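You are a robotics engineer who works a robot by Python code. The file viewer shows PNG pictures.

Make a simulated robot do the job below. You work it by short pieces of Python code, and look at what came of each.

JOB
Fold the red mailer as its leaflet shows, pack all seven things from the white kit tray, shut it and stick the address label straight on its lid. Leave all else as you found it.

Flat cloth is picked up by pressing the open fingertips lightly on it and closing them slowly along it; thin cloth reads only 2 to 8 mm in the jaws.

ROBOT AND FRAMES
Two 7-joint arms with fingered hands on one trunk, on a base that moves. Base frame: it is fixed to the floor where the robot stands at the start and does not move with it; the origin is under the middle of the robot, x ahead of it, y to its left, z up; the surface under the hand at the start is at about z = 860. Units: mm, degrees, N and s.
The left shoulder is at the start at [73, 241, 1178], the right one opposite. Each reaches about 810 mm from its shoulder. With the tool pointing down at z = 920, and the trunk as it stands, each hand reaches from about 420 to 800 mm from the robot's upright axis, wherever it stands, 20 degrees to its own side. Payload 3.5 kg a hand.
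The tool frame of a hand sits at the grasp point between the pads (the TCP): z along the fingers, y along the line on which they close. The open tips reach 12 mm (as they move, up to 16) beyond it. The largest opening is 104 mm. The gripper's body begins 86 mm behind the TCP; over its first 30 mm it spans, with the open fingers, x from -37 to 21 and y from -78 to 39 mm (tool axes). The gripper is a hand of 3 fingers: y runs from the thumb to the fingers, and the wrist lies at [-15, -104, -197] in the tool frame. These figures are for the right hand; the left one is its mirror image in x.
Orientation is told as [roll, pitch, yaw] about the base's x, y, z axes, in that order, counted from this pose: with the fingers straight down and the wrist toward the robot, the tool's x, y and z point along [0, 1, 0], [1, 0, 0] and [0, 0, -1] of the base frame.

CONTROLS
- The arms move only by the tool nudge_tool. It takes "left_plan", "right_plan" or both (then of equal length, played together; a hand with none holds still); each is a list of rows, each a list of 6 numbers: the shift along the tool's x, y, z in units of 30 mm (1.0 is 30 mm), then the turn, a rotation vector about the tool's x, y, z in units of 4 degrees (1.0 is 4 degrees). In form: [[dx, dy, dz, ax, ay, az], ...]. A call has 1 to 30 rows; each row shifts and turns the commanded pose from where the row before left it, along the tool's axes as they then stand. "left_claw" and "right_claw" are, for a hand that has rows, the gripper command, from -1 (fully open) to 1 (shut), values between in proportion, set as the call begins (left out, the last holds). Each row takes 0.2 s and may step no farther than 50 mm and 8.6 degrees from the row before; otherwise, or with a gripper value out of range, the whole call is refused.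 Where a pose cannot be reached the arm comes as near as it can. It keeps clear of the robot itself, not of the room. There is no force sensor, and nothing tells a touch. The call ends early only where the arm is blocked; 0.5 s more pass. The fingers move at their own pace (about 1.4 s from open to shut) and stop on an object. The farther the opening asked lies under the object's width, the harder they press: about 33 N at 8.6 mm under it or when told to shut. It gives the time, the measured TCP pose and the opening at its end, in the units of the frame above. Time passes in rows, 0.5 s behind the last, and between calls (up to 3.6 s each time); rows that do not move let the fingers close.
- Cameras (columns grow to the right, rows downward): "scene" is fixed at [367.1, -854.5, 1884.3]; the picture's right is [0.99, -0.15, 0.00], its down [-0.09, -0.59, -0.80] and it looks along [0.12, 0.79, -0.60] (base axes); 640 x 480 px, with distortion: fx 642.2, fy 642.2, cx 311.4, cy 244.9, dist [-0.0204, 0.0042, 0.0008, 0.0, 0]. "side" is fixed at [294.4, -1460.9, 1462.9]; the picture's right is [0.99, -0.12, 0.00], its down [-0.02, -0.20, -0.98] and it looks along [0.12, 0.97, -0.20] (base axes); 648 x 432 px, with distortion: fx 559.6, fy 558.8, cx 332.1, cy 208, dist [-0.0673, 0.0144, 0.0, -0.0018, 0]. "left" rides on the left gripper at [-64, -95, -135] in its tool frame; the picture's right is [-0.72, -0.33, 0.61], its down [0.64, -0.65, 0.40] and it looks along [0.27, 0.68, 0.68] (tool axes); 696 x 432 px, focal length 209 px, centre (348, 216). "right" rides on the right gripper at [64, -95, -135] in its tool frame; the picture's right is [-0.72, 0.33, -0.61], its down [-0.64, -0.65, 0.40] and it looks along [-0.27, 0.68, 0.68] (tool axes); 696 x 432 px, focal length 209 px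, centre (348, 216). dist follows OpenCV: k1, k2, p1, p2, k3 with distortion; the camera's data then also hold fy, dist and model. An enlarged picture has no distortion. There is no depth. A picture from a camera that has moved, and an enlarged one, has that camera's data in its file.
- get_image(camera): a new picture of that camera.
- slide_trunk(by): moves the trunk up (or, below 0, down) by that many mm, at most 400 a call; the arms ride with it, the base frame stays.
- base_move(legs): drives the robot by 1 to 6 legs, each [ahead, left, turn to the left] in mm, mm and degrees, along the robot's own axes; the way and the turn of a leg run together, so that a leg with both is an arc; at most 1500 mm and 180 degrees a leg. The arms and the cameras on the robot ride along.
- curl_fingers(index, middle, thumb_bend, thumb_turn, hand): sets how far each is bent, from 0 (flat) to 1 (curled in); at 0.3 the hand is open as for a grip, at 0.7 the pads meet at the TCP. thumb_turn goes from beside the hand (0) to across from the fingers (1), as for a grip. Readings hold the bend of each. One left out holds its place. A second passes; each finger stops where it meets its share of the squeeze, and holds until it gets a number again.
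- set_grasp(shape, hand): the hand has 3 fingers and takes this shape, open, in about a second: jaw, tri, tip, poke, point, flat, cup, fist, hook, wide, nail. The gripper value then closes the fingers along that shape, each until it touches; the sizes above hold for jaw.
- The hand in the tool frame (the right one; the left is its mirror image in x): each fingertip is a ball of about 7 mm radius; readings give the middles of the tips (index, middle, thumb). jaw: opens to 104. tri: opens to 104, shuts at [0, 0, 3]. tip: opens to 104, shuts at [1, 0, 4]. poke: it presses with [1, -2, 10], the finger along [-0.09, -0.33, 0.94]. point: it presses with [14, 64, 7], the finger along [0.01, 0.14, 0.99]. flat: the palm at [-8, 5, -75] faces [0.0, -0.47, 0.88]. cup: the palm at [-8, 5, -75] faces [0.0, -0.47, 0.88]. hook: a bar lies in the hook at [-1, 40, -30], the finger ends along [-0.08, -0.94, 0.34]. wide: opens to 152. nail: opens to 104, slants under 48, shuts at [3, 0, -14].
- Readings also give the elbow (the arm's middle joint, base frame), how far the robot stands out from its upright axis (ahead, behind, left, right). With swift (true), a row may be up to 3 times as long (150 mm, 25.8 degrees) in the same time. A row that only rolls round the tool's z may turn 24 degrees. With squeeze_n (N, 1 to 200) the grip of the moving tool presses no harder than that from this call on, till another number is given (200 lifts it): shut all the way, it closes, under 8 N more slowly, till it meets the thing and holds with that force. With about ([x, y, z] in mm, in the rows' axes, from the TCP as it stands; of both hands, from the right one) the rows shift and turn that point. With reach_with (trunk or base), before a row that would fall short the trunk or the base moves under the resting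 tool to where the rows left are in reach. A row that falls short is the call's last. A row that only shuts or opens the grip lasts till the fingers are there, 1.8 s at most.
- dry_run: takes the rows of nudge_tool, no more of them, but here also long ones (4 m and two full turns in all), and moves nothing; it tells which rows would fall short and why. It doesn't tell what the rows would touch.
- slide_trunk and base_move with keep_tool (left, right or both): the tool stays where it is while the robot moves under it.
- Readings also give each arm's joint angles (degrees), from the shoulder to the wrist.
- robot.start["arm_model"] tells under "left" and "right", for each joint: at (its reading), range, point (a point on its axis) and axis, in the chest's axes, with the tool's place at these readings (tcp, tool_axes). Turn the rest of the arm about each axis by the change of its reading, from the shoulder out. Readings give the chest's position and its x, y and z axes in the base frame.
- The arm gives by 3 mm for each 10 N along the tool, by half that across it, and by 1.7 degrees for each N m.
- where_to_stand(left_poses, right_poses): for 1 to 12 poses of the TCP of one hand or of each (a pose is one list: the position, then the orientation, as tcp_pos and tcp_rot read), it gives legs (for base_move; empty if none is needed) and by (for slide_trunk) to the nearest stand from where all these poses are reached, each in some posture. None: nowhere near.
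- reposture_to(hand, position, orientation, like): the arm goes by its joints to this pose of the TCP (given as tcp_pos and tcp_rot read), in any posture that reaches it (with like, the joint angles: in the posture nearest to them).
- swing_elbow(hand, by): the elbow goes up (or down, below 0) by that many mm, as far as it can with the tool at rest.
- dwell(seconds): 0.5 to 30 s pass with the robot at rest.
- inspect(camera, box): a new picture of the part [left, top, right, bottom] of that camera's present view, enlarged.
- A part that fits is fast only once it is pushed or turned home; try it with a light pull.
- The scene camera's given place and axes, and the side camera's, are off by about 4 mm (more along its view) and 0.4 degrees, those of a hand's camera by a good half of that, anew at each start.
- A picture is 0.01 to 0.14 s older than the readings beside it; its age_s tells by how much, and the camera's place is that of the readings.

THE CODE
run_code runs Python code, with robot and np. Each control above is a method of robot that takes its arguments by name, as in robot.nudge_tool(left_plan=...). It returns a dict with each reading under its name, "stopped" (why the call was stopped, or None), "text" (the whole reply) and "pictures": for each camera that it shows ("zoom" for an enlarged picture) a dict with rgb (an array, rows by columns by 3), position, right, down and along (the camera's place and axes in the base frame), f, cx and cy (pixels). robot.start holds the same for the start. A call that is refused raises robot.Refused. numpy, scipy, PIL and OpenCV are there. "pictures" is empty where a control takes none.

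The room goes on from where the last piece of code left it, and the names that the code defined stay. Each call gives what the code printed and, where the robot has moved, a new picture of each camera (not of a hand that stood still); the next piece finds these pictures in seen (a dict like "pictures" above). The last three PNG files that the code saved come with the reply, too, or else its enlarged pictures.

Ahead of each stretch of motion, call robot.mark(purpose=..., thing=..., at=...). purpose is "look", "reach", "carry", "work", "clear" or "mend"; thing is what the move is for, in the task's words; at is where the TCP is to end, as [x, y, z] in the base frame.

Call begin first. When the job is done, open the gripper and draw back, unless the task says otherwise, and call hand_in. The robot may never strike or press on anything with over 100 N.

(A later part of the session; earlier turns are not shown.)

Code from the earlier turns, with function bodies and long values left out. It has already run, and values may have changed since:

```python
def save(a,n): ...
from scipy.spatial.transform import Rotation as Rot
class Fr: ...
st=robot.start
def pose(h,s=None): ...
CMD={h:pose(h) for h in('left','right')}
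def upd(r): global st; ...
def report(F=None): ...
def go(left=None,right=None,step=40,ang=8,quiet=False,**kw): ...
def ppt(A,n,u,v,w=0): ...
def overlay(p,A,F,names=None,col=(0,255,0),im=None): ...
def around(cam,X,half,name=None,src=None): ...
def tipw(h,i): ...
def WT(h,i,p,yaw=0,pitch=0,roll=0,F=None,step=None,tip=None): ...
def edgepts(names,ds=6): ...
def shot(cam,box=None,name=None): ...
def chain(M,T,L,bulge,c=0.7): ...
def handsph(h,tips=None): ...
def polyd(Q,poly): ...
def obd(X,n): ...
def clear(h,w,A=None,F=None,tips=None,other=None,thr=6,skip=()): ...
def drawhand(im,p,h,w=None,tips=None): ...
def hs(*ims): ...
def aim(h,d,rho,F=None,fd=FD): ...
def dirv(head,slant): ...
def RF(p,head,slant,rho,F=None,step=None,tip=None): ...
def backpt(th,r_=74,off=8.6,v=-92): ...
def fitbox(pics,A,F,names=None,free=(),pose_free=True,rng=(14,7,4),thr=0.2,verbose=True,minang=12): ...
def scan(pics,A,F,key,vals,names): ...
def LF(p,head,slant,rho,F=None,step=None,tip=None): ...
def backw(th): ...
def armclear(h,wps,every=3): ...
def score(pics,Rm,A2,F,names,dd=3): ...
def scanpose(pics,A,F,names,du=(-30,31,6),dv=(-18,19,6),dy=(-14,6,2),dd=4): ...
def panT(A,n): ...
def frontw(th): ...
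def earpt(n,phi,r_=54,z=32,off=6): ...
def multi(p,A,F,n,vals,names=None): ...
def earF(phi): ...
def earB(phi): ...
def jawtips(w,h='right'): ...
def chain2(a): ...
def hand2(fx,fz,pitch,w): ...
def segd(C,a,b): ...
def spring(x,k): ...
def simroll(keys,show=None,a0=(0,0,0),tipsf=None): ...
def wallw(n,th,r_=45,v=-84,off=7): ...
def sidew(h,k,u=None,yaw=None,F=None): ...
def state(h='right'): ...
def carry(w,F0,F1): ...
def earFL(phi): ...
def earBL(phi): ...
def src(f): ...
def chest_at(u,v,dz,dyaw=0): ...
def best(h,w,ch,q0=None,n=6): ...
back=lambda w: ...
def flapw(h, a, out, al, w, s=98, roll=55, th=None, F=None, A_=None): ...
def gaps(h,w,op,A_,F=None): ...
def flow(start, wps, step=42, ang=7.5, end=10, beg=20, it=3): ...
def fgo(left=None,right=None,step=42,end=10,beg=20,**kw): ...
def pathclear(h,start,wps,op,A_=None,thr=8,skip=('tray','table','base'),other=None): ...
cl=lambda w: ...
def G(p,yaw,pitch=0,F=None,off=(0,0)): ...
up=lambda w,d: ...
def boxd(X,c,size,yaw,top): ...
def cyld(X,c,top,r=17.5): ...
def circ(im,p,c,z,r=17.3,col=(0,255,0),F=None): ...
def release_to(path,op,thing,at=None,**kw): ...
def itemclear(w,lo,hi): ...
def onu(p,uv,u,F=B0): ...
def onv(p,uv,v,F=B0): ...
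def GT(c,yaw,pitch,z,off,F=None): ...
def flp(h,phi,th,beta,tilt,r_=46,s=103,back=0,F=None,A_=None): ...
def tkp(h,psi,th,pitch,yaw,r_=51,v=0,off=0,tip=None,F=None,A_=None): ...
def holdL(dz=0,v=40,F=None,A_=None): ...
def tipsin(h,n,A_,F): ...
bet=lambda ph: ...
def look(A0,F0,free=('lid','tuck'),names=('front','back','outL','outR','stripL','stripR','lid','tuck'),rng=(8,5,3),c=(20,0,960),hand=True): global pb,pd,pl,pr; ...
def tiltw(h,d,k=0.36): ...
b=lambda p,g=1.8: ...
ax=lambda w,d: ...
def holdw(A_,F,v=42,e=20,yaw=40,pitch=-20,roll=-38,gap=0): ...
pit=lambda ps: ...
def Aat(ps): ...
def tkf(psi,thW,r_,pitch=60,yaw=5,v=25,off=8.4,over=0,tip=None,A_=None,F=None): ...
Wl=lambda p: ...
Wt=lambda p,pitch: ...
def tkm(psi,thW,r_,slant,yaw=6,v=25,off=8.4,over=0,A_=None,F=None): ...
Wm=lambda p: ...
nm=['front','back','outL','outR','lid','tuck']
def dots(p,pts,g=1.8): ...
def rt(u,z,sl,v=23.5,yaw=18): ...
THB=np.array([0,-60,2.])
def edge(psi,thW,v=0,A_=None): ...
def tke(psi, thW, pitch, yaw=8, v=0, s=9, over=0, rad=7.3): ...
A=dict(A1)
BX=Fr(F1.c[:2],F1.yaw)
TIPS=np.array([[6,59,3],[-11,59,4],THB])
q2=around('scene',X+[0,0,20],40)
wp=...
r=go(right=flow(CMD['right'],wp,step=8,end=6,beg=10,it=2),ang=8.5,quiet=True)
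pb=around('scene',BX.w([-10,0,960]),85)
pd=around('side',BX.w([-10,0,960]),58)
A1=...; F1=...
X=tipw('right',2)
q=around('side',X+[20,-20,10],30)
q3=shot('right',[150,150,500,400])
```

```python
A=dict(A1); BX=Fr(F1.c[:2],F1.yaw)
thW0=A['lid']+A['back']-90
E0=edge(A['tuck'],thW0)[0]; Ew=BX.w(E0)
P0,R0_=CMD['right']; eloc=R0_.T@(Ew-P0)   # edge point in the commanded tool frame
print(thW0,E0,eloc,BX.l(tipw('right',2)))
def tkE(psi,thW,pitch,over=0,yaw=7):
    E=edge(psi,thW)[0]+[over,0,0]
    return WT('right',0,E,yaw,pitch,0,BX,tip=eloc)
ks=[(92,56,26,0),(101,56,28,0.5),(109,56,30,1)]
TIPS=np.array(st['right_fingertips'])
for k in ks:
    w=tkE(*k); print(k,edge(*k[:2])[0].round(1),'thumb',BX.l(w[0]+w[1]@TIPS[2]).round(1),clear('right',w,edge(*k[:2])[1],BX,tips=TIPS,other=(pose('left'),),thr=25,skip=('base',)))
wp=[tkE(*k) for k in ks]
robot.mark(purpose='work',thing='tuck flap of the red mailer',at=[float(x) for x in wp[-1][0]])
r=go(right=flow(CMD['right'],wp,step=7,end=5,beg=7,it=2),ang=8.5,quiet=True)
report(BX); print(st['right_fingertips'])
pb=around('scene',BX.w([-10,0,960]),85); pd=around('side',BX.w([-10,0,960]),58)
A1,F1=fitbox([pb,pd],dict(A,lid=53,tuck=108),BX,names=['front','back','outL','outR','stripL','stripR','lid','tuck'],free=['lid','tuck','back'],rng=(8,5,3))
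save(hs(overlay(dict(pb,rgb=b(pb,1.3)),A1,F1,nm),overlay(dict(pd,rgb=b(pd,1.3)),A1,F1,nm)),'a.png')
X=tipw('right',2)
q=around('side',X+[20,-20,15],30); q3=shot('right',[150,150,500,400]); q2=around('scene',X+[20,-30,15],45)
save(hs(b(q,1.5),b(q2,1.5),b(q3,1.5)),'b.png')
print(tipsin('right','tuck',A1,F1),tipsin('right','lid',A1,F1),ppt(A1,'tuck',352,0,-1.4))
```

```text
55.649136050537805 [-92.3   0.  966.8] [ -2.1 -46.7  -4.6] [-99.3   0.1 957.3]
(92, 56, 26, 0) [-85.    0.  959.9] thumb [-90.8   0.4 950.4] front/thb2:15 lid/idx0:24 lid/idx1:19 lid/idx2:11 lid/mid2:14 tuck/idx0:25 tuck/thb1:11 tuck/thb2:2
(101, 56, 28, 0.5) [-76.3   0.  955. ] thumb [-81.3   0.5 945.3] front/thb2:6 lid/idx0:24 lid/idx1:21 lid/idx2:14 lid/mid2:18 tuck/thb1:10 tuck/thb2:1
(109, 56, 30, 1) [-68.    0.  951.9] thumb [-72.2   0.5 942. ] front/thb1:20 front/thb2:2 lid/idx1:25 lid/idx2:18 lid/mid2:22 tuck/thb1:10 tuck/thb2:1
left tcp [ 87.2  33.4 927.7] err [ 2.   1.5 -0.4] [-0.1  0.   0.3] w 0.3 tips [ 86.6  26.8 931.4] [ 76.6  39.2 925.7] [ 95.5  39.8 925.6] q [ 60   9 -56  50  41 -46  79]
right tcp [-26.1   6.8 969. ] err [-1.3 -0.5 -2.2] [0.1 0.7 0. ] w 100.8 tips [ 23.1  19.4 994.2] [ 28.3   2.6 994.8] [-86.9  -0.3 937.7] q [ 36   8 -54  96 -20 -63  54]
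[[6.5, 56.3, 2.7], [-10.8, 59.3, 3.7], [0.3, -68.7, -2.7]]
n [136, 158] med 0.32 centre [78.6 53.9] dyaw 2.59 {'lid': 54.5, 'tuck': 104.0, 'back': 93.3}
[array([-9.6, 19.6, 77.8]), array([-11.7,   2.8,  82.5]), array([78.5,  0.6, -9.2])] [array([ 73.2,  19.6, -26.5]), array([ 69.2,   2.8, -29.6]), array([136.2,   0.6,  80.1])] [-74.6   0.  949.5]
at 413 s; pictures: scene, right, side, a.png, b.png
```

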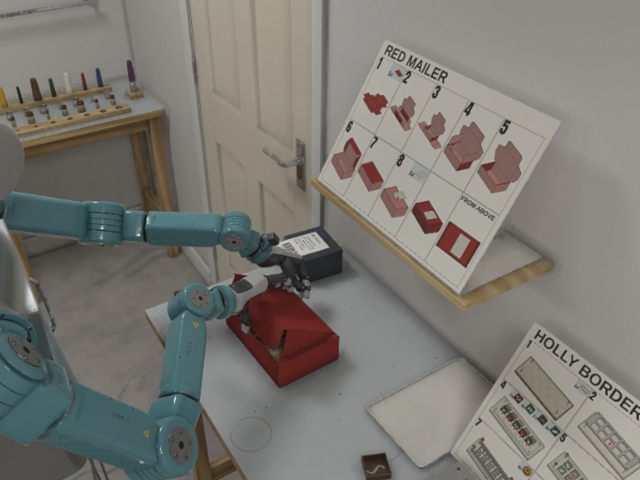

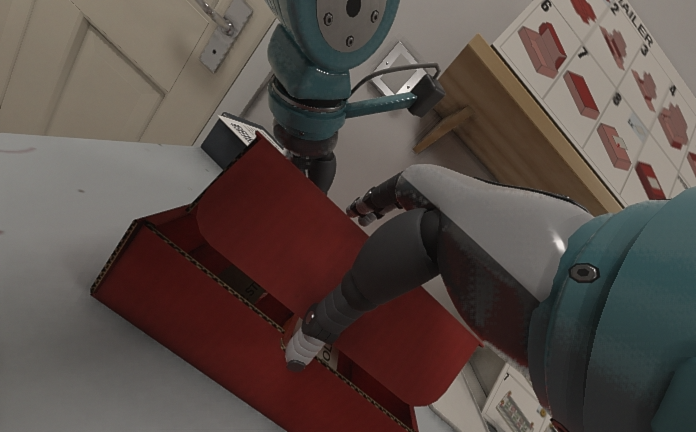

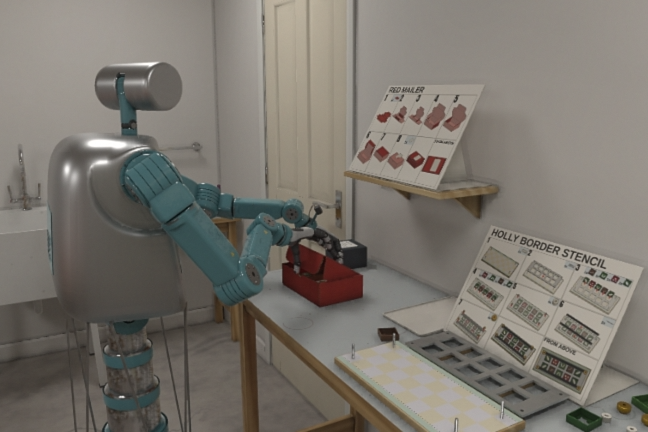

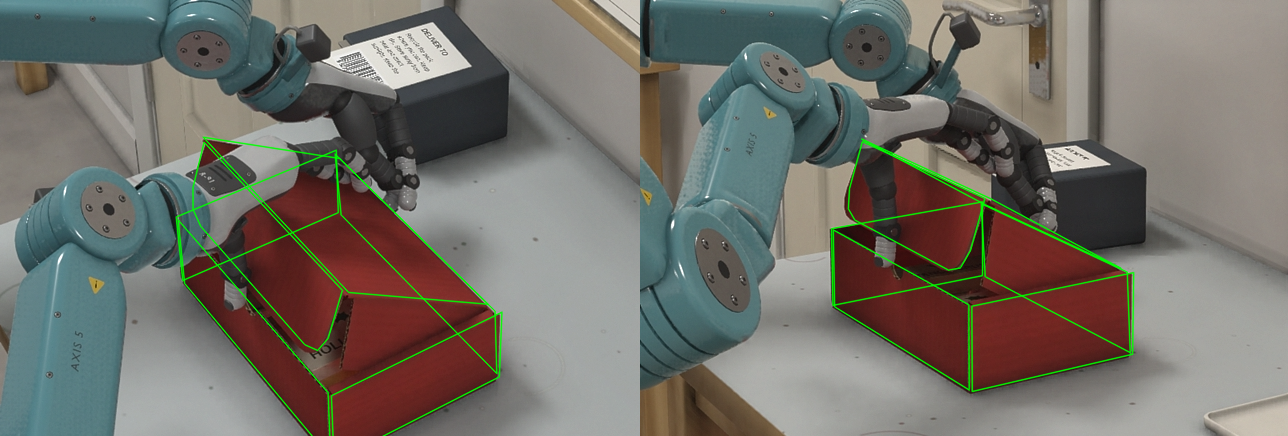

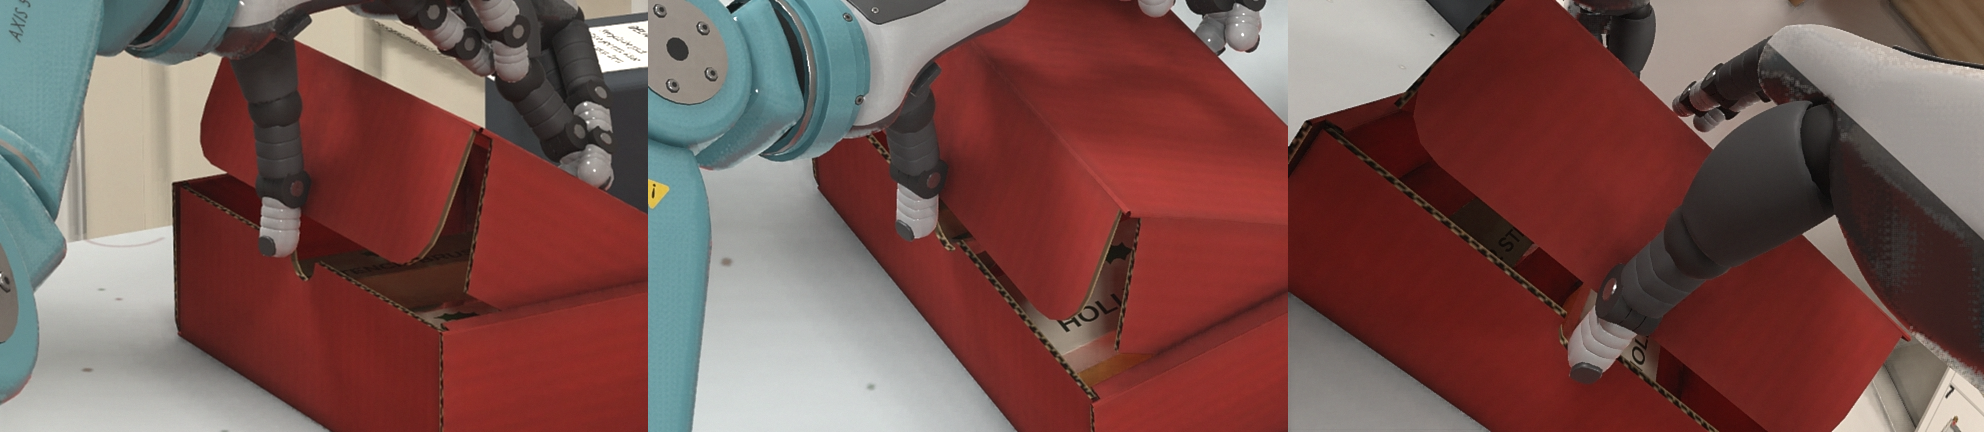

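```python
A=dict(A1); BX=Fr(F1.c[:2],F1.yaw)
w=(CMD['right'][0]+BX.R@np.array([10,0,-1.5]),CMD['right'][1])
r=go(right=[w],step=5,quiet=True)
report(BX); print(st['right_fingertips'],st.get('right_bend'))
def chk(A0,rng=(6,4,3),free=['lid','tuck','back']):
    global pb,pd,A1,F1
    pb=around('scene',BX.w([-10,0,950]),80); pd=around('side',BX.w([-10,0,950]),55)
    A1,F1=fitbox([pb,pd],A0,BX,names=['front','back','outL','outR','stripL','stripR','lid','tuck'],free=free,rng=rng)
    X=BX.w([-75,0,940])
    q=around('side',X+[10,-20,10],30); q3=shot('right',[130,150,480,400]); q2=around('scene',X+[10,-30,10],45)
    save(hs(b(q,1.5),b(q2,1.5),b(q3,1.5)),'b.png')
    save(hs(overlay(dict(pb,rgb=b(pb,1.3)),A1,F1,nm),overlay(dict(pd,rgb=b(pd,1.3)),A1,F1,nm)),'a.png')
    print('thW',A1['lid']+A1['back']-90,'edge',ppt(A1,'tuck',352,0,-1.4),'tips/lid',tipsin('right','lid',A1,F1)[:2],'thumb',F1.l(tipw('right',2)))
chk(dict(A,tuck=110))
```

```text
left tcp [ 87.6  33.3 927.7] err [ 2.   1.5 -0.4] [-0.1  0.   0.3] w 0.3 tips [ 87.   26.7 931.4] [ 77.1  39.1 925.7] [ 96.   39.6 925.6] q [ 60   9 -56  50  41 -46  79]
right tcp [-13.6   8.7 969.7] err [ 1.   0.8 -0. ] [0.  0.7 0.1] w 100.8 tips [ 35.7  21.  994.9] [ 40.8   4.2 995.5] [-73.9   0.7 938.9] q [ 37   7 -54  93 -19 -61  54]
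[[6.5, 56.3, 2.7], [-10.8, 59.3, 3.7], [-0.9, -68.1, -2.9]] [0.31, 0.3, 0.09, 0.97]
n [148, 156] med 0.36 centre [78.6 53.6] dyaw 2.72 {'lid': 53.6, 'tuck': 108.1, 'back': 93.2}
thW 56.795335576892995 edge [-69.9   0.  950.4] tips/lid [array([ 63.9,  21.2, -32.5]), array([ 59.9,   4.4, -35.7])] thumb [-73.9   1.1 938.9]
at 414 s; pictures: scene, right, side, b.png, a.png
```

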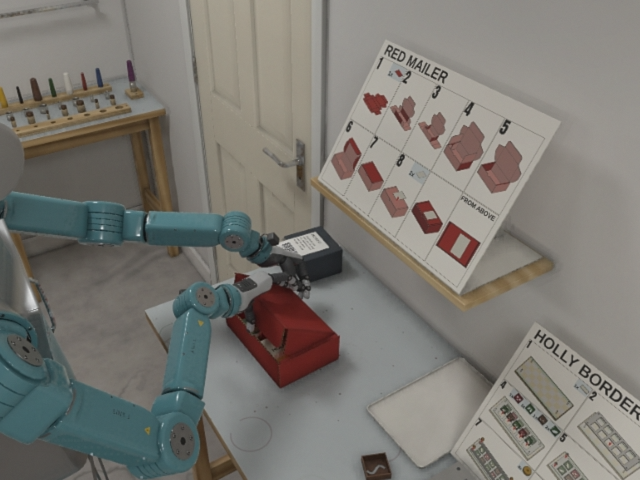

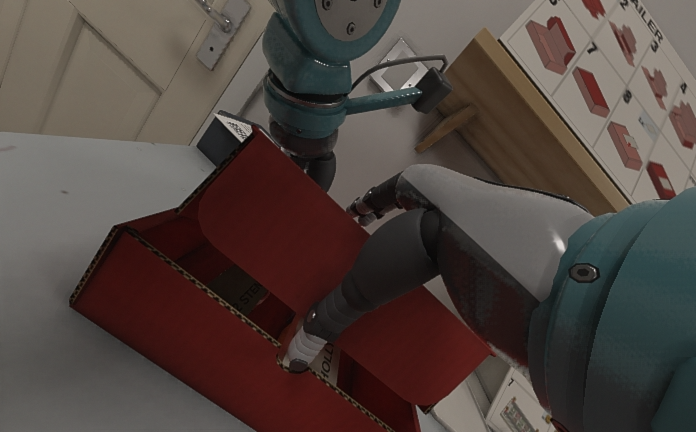

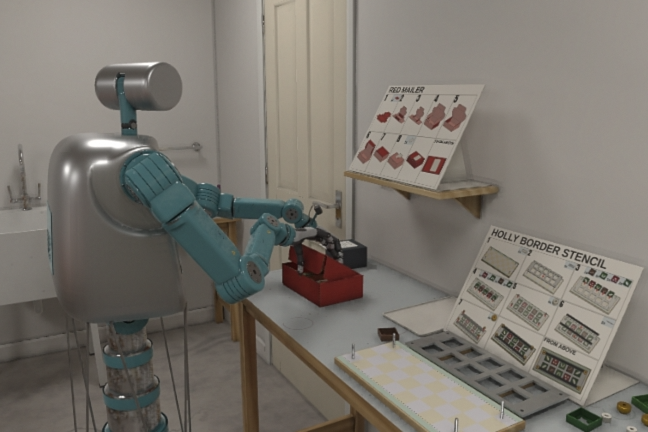

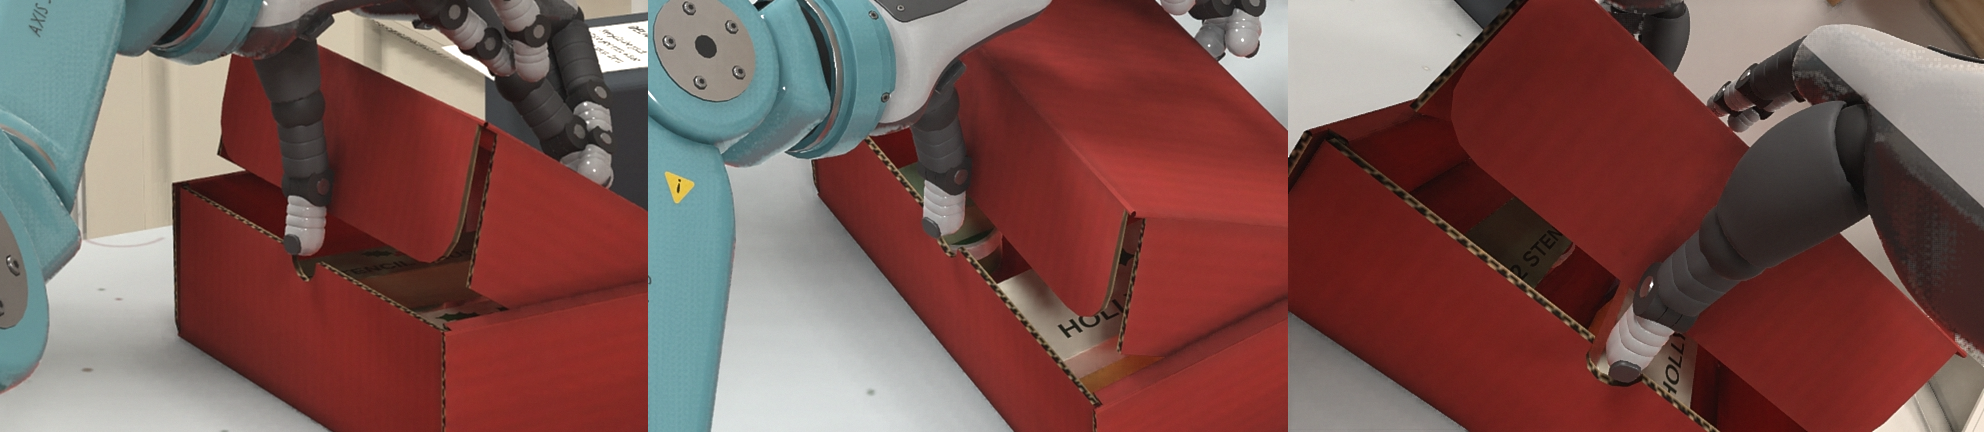

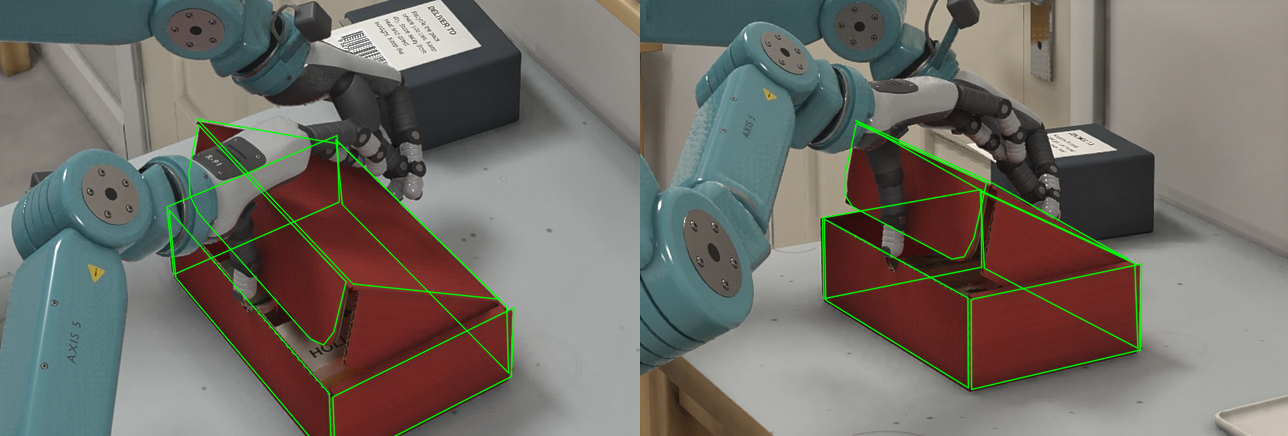

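```python
A=dict(A1); BX=Fr(F1.c[:2],F1.yaw)
robot.mark(purpose='work',thing='lid of the red mailer',at=[float(x) for x in CMD['right'][0]])
r=upd(robot.curl_fingers(index=0.48,middle=0.48,hand='right'))
report(BX); print(st['right_fingertips'],st.get('right_bend'))
chk(dict(A,tuck=112))
```

```text
left tcp [ 87.6  33.1 927.6] err [ 1.9  1.4 -0.5] [-0.1  0.   0.3] w 0.3 tips [ 87.   26.6 931.3] [ 77.1  39.  925.6] [ 96.   39.5 925.5] q [ 60   9 -56  50  41 -46  80]
right tcp [-13.2   8.7 969.7] err [ 1.4  0.5 -0. ] [0.  0.6 0.1] w 92.2 tips [ 34.3  20.6 991.5] [ 21.4   1.7 984. ] [-59.1   2.4 941.5] q [ 37   7 -54  93 -19 -61  54]
[[6.4, 53.0, 4.8], [-10.9, 36.2, 4.0], [-1.0, -54.2, 1.8]] [0.34, 0.48, 0.38, 0.98]
n [143, 138] med 0.37 centre [78.5 53.5] dyaw 2.84 {'lid': 52.9, 'tuck': 114.7, 'back': 93.3}
thW 56.203777245370844 edge [-62.8   0.  950. ] tips/lid [array([ 63.3,  20.6, -28.4]), array([ 69.9,   1.8, -14.9])] thumb [-58.9   2.6 941.5]
at 415 s; pictures: scene, right, side, b.png, a.png
```

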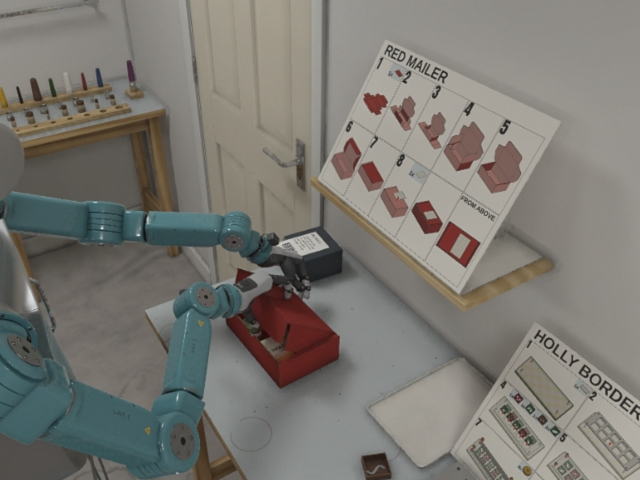

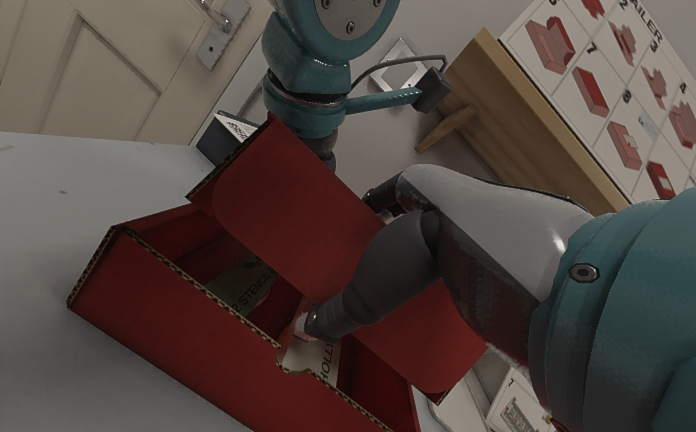

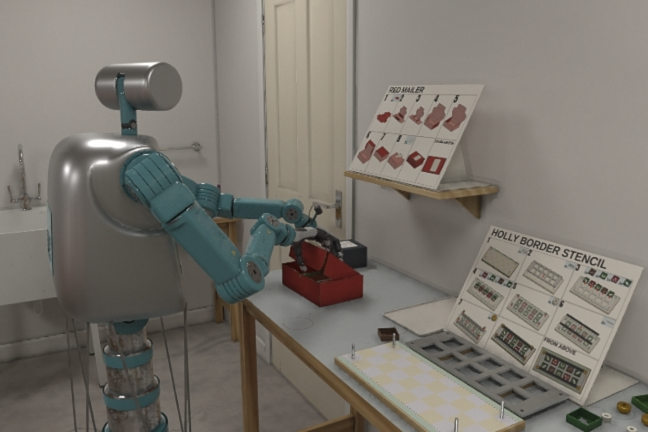

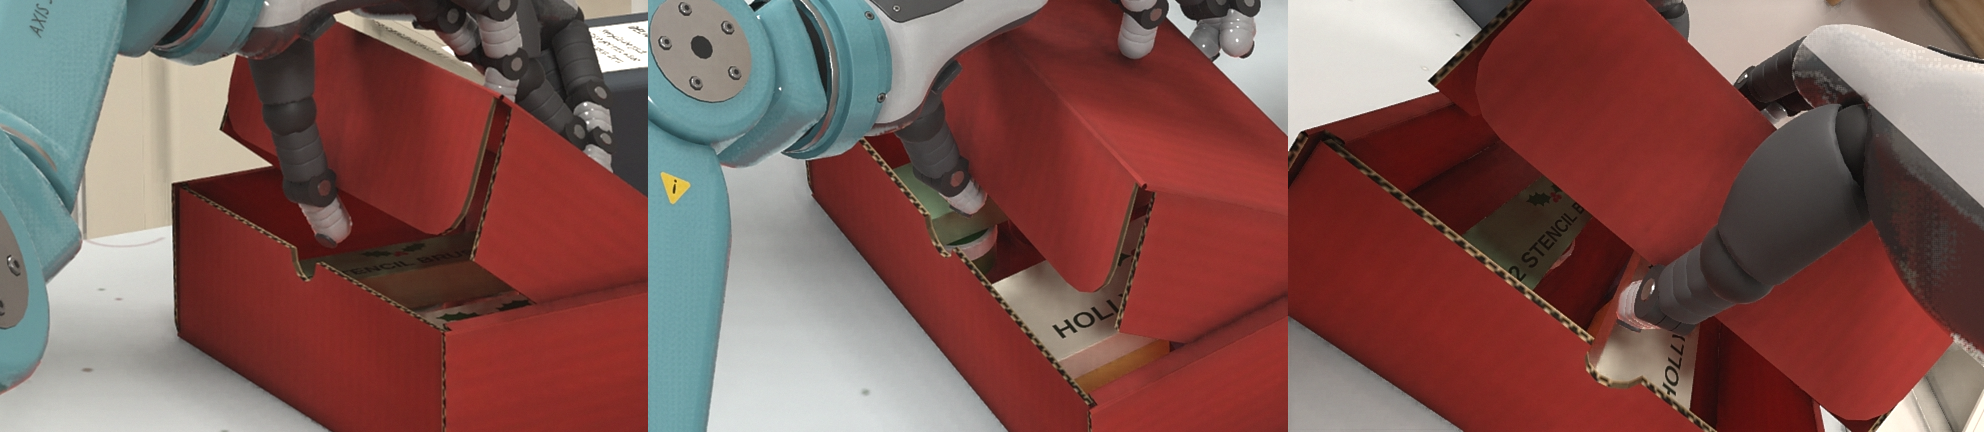

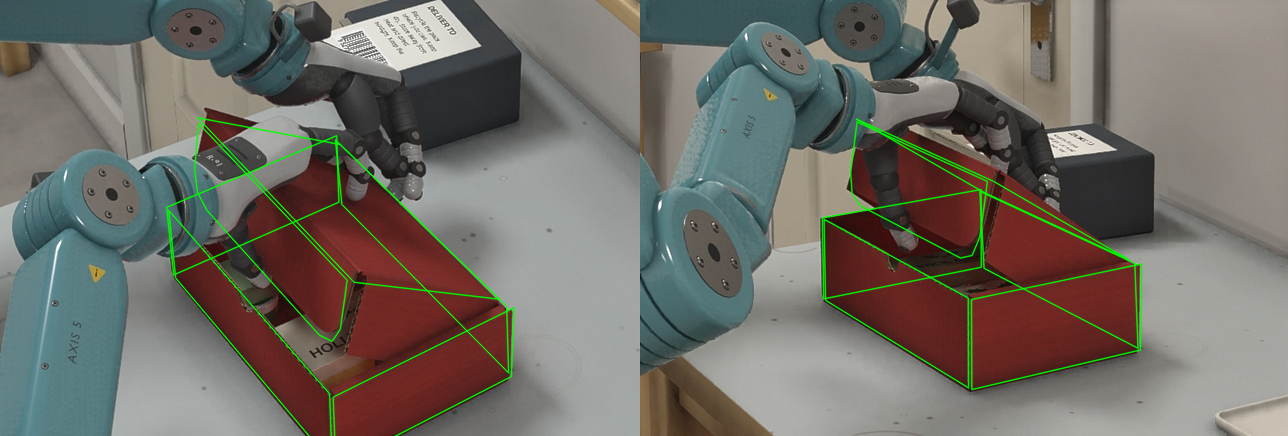

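```python
for l0,t0 in((47,116),(46,122)):
    A1,F1=fitbox([pb,pd],dict(A,lid=l0,tuck=t0),BX,names=['front','back','outL','outR','stripL','stripR','lid','tuck'],free=['lid','tuck','back'],rng=(6,4,3))
    print('thW',A1['lid']+A1['back']-90,'edge',ppt(A1,'tuck',352,0,-1.4),'tips/lid',tipsin('right','lid',A1,F1)[:2],'thumb',F1.l(tipw('right',2)),tipsin('right','tuck',A1,F1)[2])
save(hs(overlay(dict(pb,rgb=b(pb,1.3)),A1,F1,nm+['flapL','flapR']),overlay(dict(pd,rgb=b(pd,1.3)),A1,F1,nm+['flapL','flapR'])),'a.png')
q=around('side',BX.w([0,0,965]),40); q3=shot('left')
save(hs(b(q,1.5),b(q3,1.5)),'b.png')
```

```text
n [152, 153] med 0.36 centre [78.5 53.4] dyaw 2.87 {'lid': 48.5, 'tuck': 117.7, 'back': 93.3}
thW 51.76209629006874 edge [-57.7   0.  959.4] tips/lid [array([ 65.4,  20.7, -23.4]), array([70.9,  1.8, -9.4])] thumb [-58.9   2.7 941.5] [81.3  2.7  0.6]
n [148, 133] med 0.38 centre [78.5 53.5] dyaw 2.82 {'lid': 46.9, 'tuck': 116.8, 'back': 93.3}
thW 50.19314184312677 edge [-57.9   0.  963.2] tips/lid [array([ 66.1,  20.7, -21.6]), array([71.2,  1.8, -7.4])] thumb [-58.9   2.6 941.5] [84.8  2.6  2.5]
at 415 s; pictures: a.png, b.png
```

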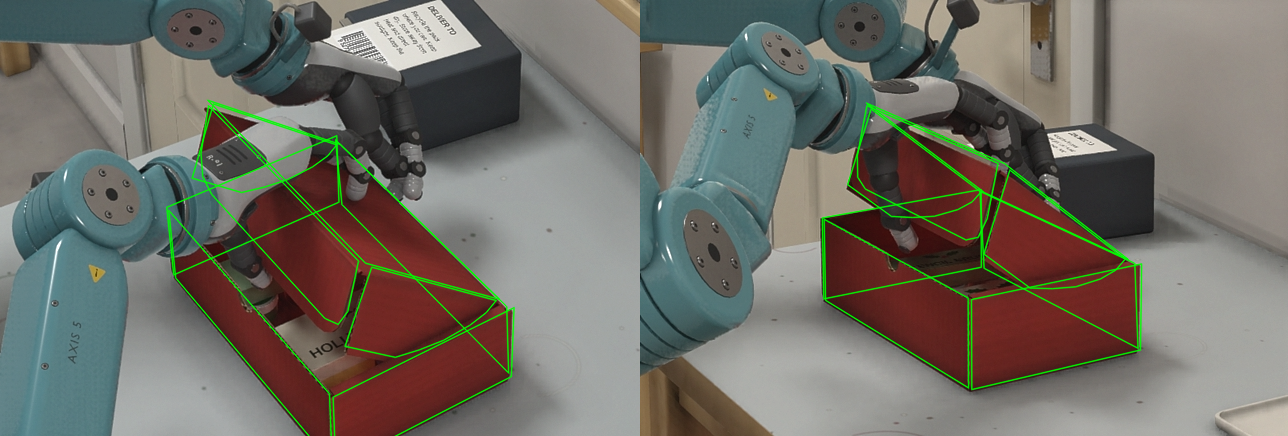

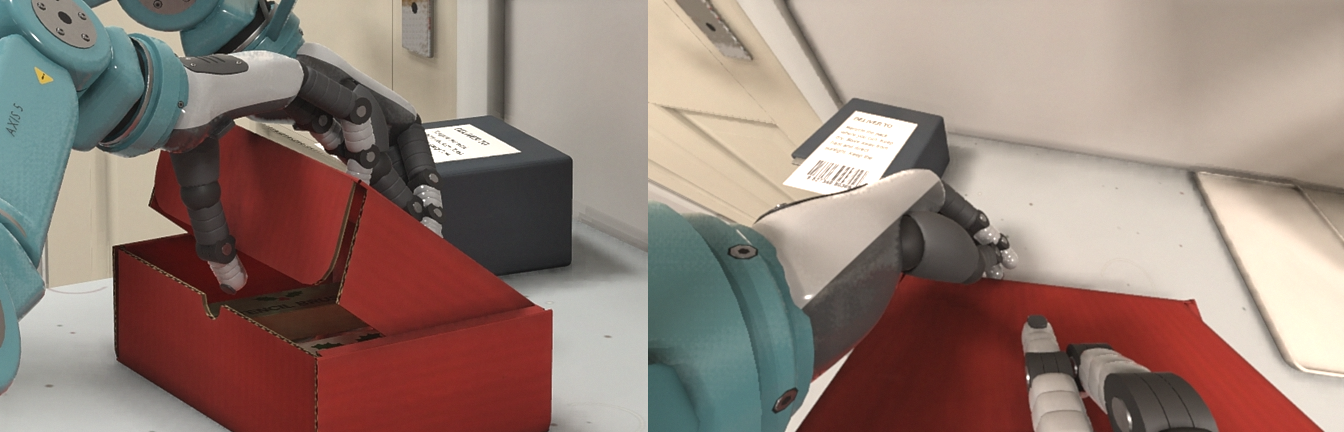

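```python
A=dict(A1,lid=47.7,tuck=117.3); BX=Fr(F1.c[:2],F1.yaw)
def piv(w,Pw,dp,du=0,dz=0,dv=0):
    # turn pose w about the box's v axis through Pw by dp (pitch change), then shift
    Rr=Rot.from_rotvec(np.radians(-dp)*BX.R[:,1]).as_matrix()
    return (Pw+Rr@(w[0]-Pw)+BX.R@np.array([du,dv,dz]),Rr@w[1])
Pw=BX.w([-62,2,958])
w=piv(CMD['right'],Pw,-7,du=-4,dz=-6,dv=-1.5)
TIPS=np.array(st['right_fingertips'])
print([BX.l(w[0]+w[1]@t).round(1) for t in TIPS],[BX.l(CMD['right'][0]+CMD['right'][1]@t).round(1) for t in TIPS])
robot.mark(purpose='work',thing='lid of the red mailer',at=[float(x) for x in w[0]])
r=go(right=[w],step=4,ang=1.8,quiet=True)
report(BX); print(st['right_fingertips'],st.get('right_bend'))
chk(dict(A,lid=57,tuck=114),rng=(9,6,4,3))
```

```text
[array([ 32.3,  18.6, 974.2]), array([ 18.6,  -0.2, 968.2]), array([-66.1,   0.7, 934.9])] [array([ 32.9,  20.1, 992.1]), array([ 20. ,   1.3, 984.3]), array([-60. ,   2.2, 941.1])]
left tcp [ 87.7  33.2 927.7] err [ 1.8  1.4 -0.4] [-0.2 -0.   0.4] w 0.3 tips [ 87.1  26.7 931.4] [ 77.2  39.1 925.7] [ 96.1  39.5 925.6] q [ 60   9 -56  50  41 -46  80]
right tcp [-16.5   7.4 962.6] err [0.8 0.5 4.8] [ 0.1 -0.6  0.4] w 83.9 tips [ 24.6  18.5 975.6] [ 19.9   0.5 974.9] [-65.8   1.7 939.6] q [ 39   6 -52  92 -12 -64  50]
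[[6.3, 43.8, 5.0], [-11.0, 37.4, 2.7], [-0.1, -54.7, 1.2]] [0.41, 0.46, 0.38, 0.98]
n [146, 143] med 0.38 centre [78.5 53.5] dyaw 2.79 {'lid': 58.3, 'tuck': 117.2, 'back': 93.2}
thW 61.49657542344289 edge [-61.    0.  937.4] tips/lid [array([ 61.4,  18.5, -15.4]), array([ 65.2,   0.5, -12.5])] thumb [-65.8   1.7 939.6]
at 416 s; pictures: scene, right, side, b.png, a.png
```

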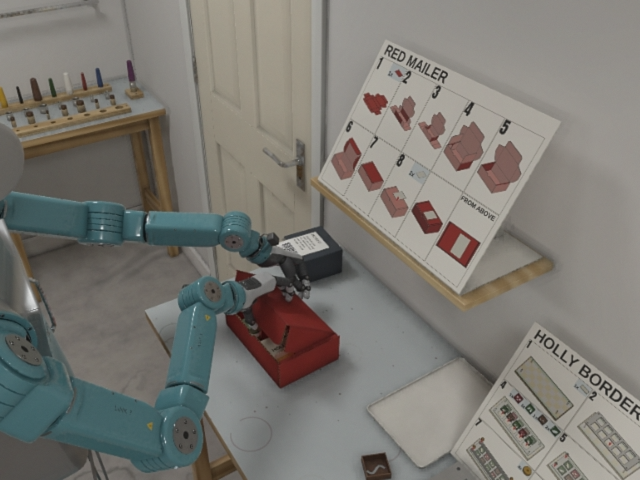

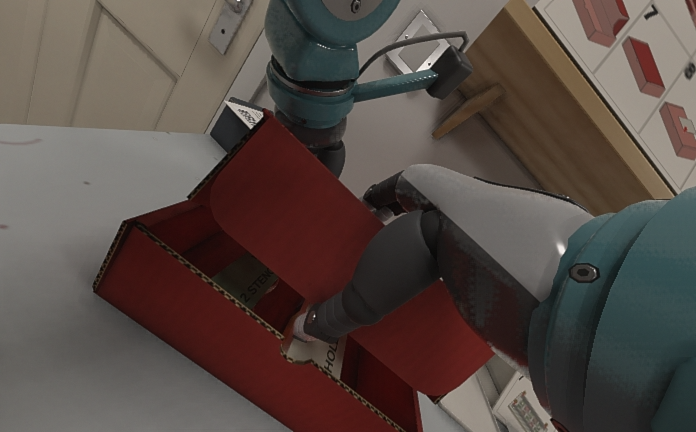

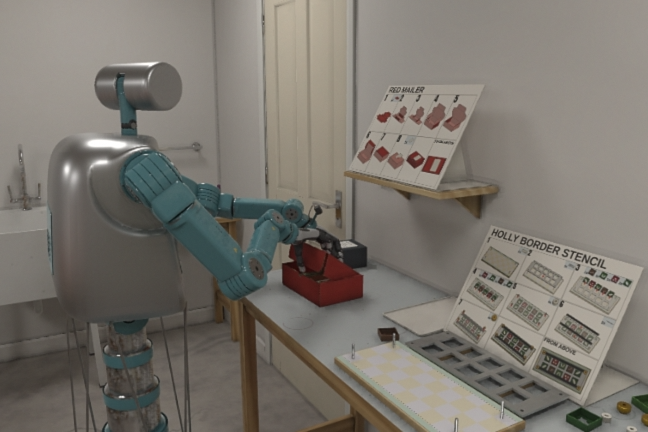

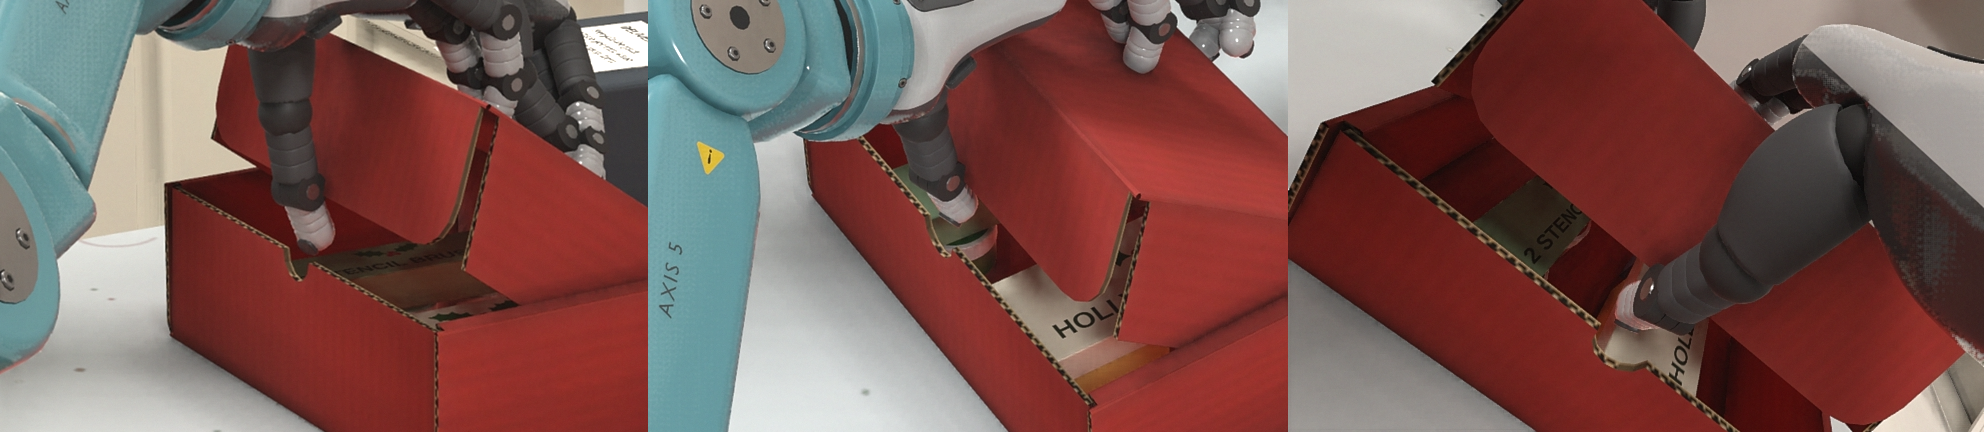

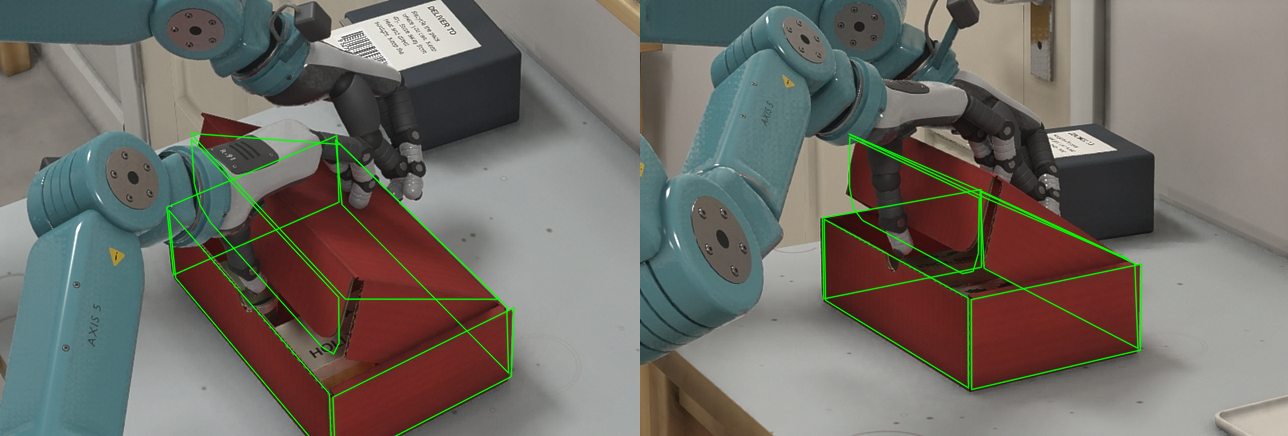

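```python
A1,F1=fitbox([pb,pd],dict(A,lid=50,tuck=115),BX,names=['front','back','outL','outR','stripL','stripR','lid','tuck'],free=['lid','tuck','back'],rng=(5,4,3))
print('thW',A1['lid']+A1['back']-90,'edge',ppt(A1,'tuck',352,0,-1.4),'tips/lid',tipsin('right','lid',A1,F1)[:2],'thumb',F1.l(tipw('right',2)),tipsin('right','tuck',A1,F1)[2])
X=BX.w([-66,0,965])
q=around('side',X,20); q2=around('scene',X,28); q3=around('right',X,45)
save(hs(b(q,1.9),b(q2,1.9),b(q3,2.2)),'b.png')
save(hs(*[overlay(dict(p,rgb=b(p,1.9)),A1,F1,['front','tuck','lid']) for p in (q,q2,q3)]),'a.png')
```

```text
n [152, 155] med 0.36 centre [78.5 53.5] dyaw 2.88 {'lid': 50.3, 'tuck': 115.6, 'back': 93.3}
thW 53.58201249289391 edge [-60.8   0.  955.8] tips/lid [array([63.1, 18.5, -6.8]), array([66.5,  0.5, -3.4])] thumb [-65.8   1.8 939.6] [80.4  1.8 -3.3]
at 416 s; pictures: b.png, a.png
```

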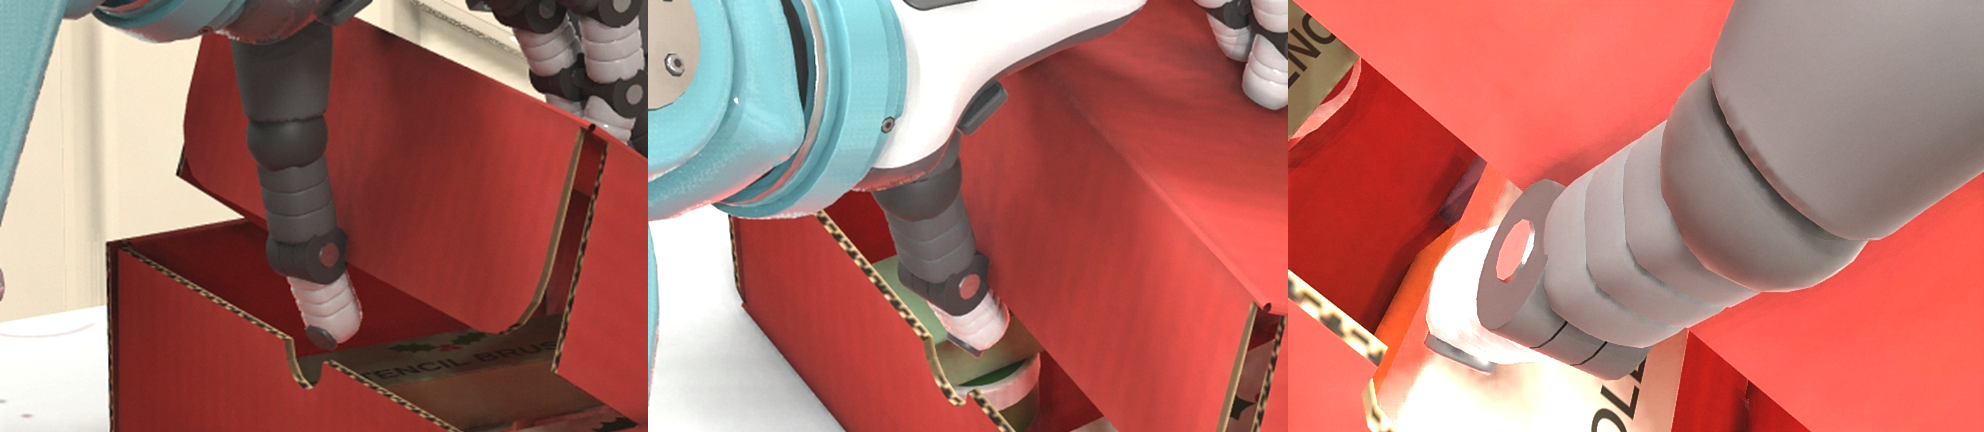

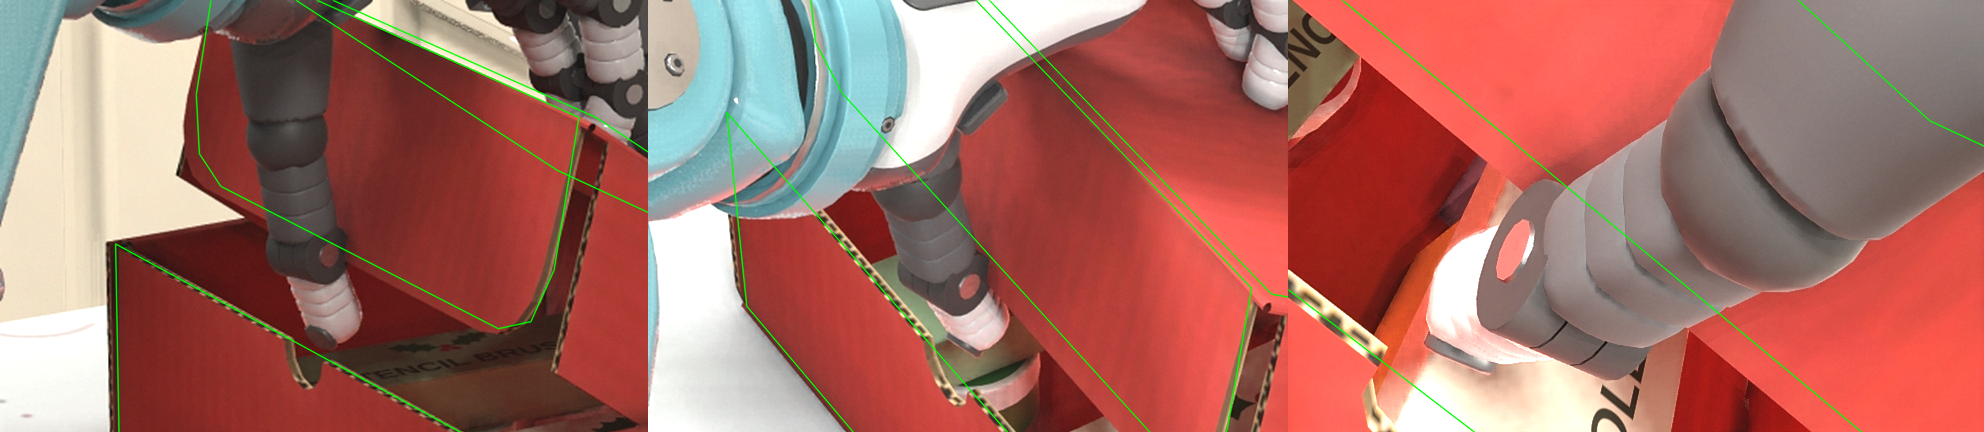

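```python
A=dict(A1)
Pw=BX.w([-62,2,952])
w=piv(CMD['right'],Pw,-8,du=-1.5,dz=-5,dv=0)
TIPS=np.array(st['right_fingertips'])
print([BX.l(w[0]+w[1]@t).round(1) for t in TIPS])
robot.mark(purpose='work',thing='lid of the red mailer',at=[float(x) for x in w[0]])
r=go(right=[w],step=4,ang=1.7,quiet=True)
report(BX); print(st['right_fingertips'],st.get('right_bend'))
chk(dict(A,lid=60,tuck=114),rng=(9,6,4,3))
```

```text
[array([ 24.2,  17.7, 953.3]), array([ 19.4,  -0.3, 953.4]), array([-70.7,   1.5, 931.1])]
left tcp [ 86.8  32.1 928.6] err [1.  0.3 0.5] [-0.2 -0.   0.4] w 0.3 tips [ 86.2  25.5 932.3] [ 76.3  38.  926.6] [ 95.2  38.4 926.5] q [ 60   9 -56  50  41 -47  80]
right tcp [-19.5   8.4 948.2] err [-1.   1.5  1.7] [ 0.  -0.3  0.1] w 83.2 tips [ 22.9  20.  955.3] [ 19.2   0.1 956. ] [-71.6   2.9 932.5] q [ 42   5 -52  88  -4 -69  48]
[[7.1, 43.6, 4.9], [-12.2, 38.3, 2.1], [-0.1, -54.7, 1.2]] [0.42, 0.46, 0.37, 0.98]
n [157, 158] med 0.36 centre [78.2 53.5] dyaw 2.79 {'lid': 62.3, 'tuck': 106.9, 'back': 93.0}
thW 65.28082070357408 edge [-72.3   0.  929.7] tips/lid [array([53.3, 20. , -0.1]), array([56.9,  0.1,  0.8])] thumb [-71.3   2.9 932.5]
at 418 s; pictures: scene, right, side, b.png, a.png
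```

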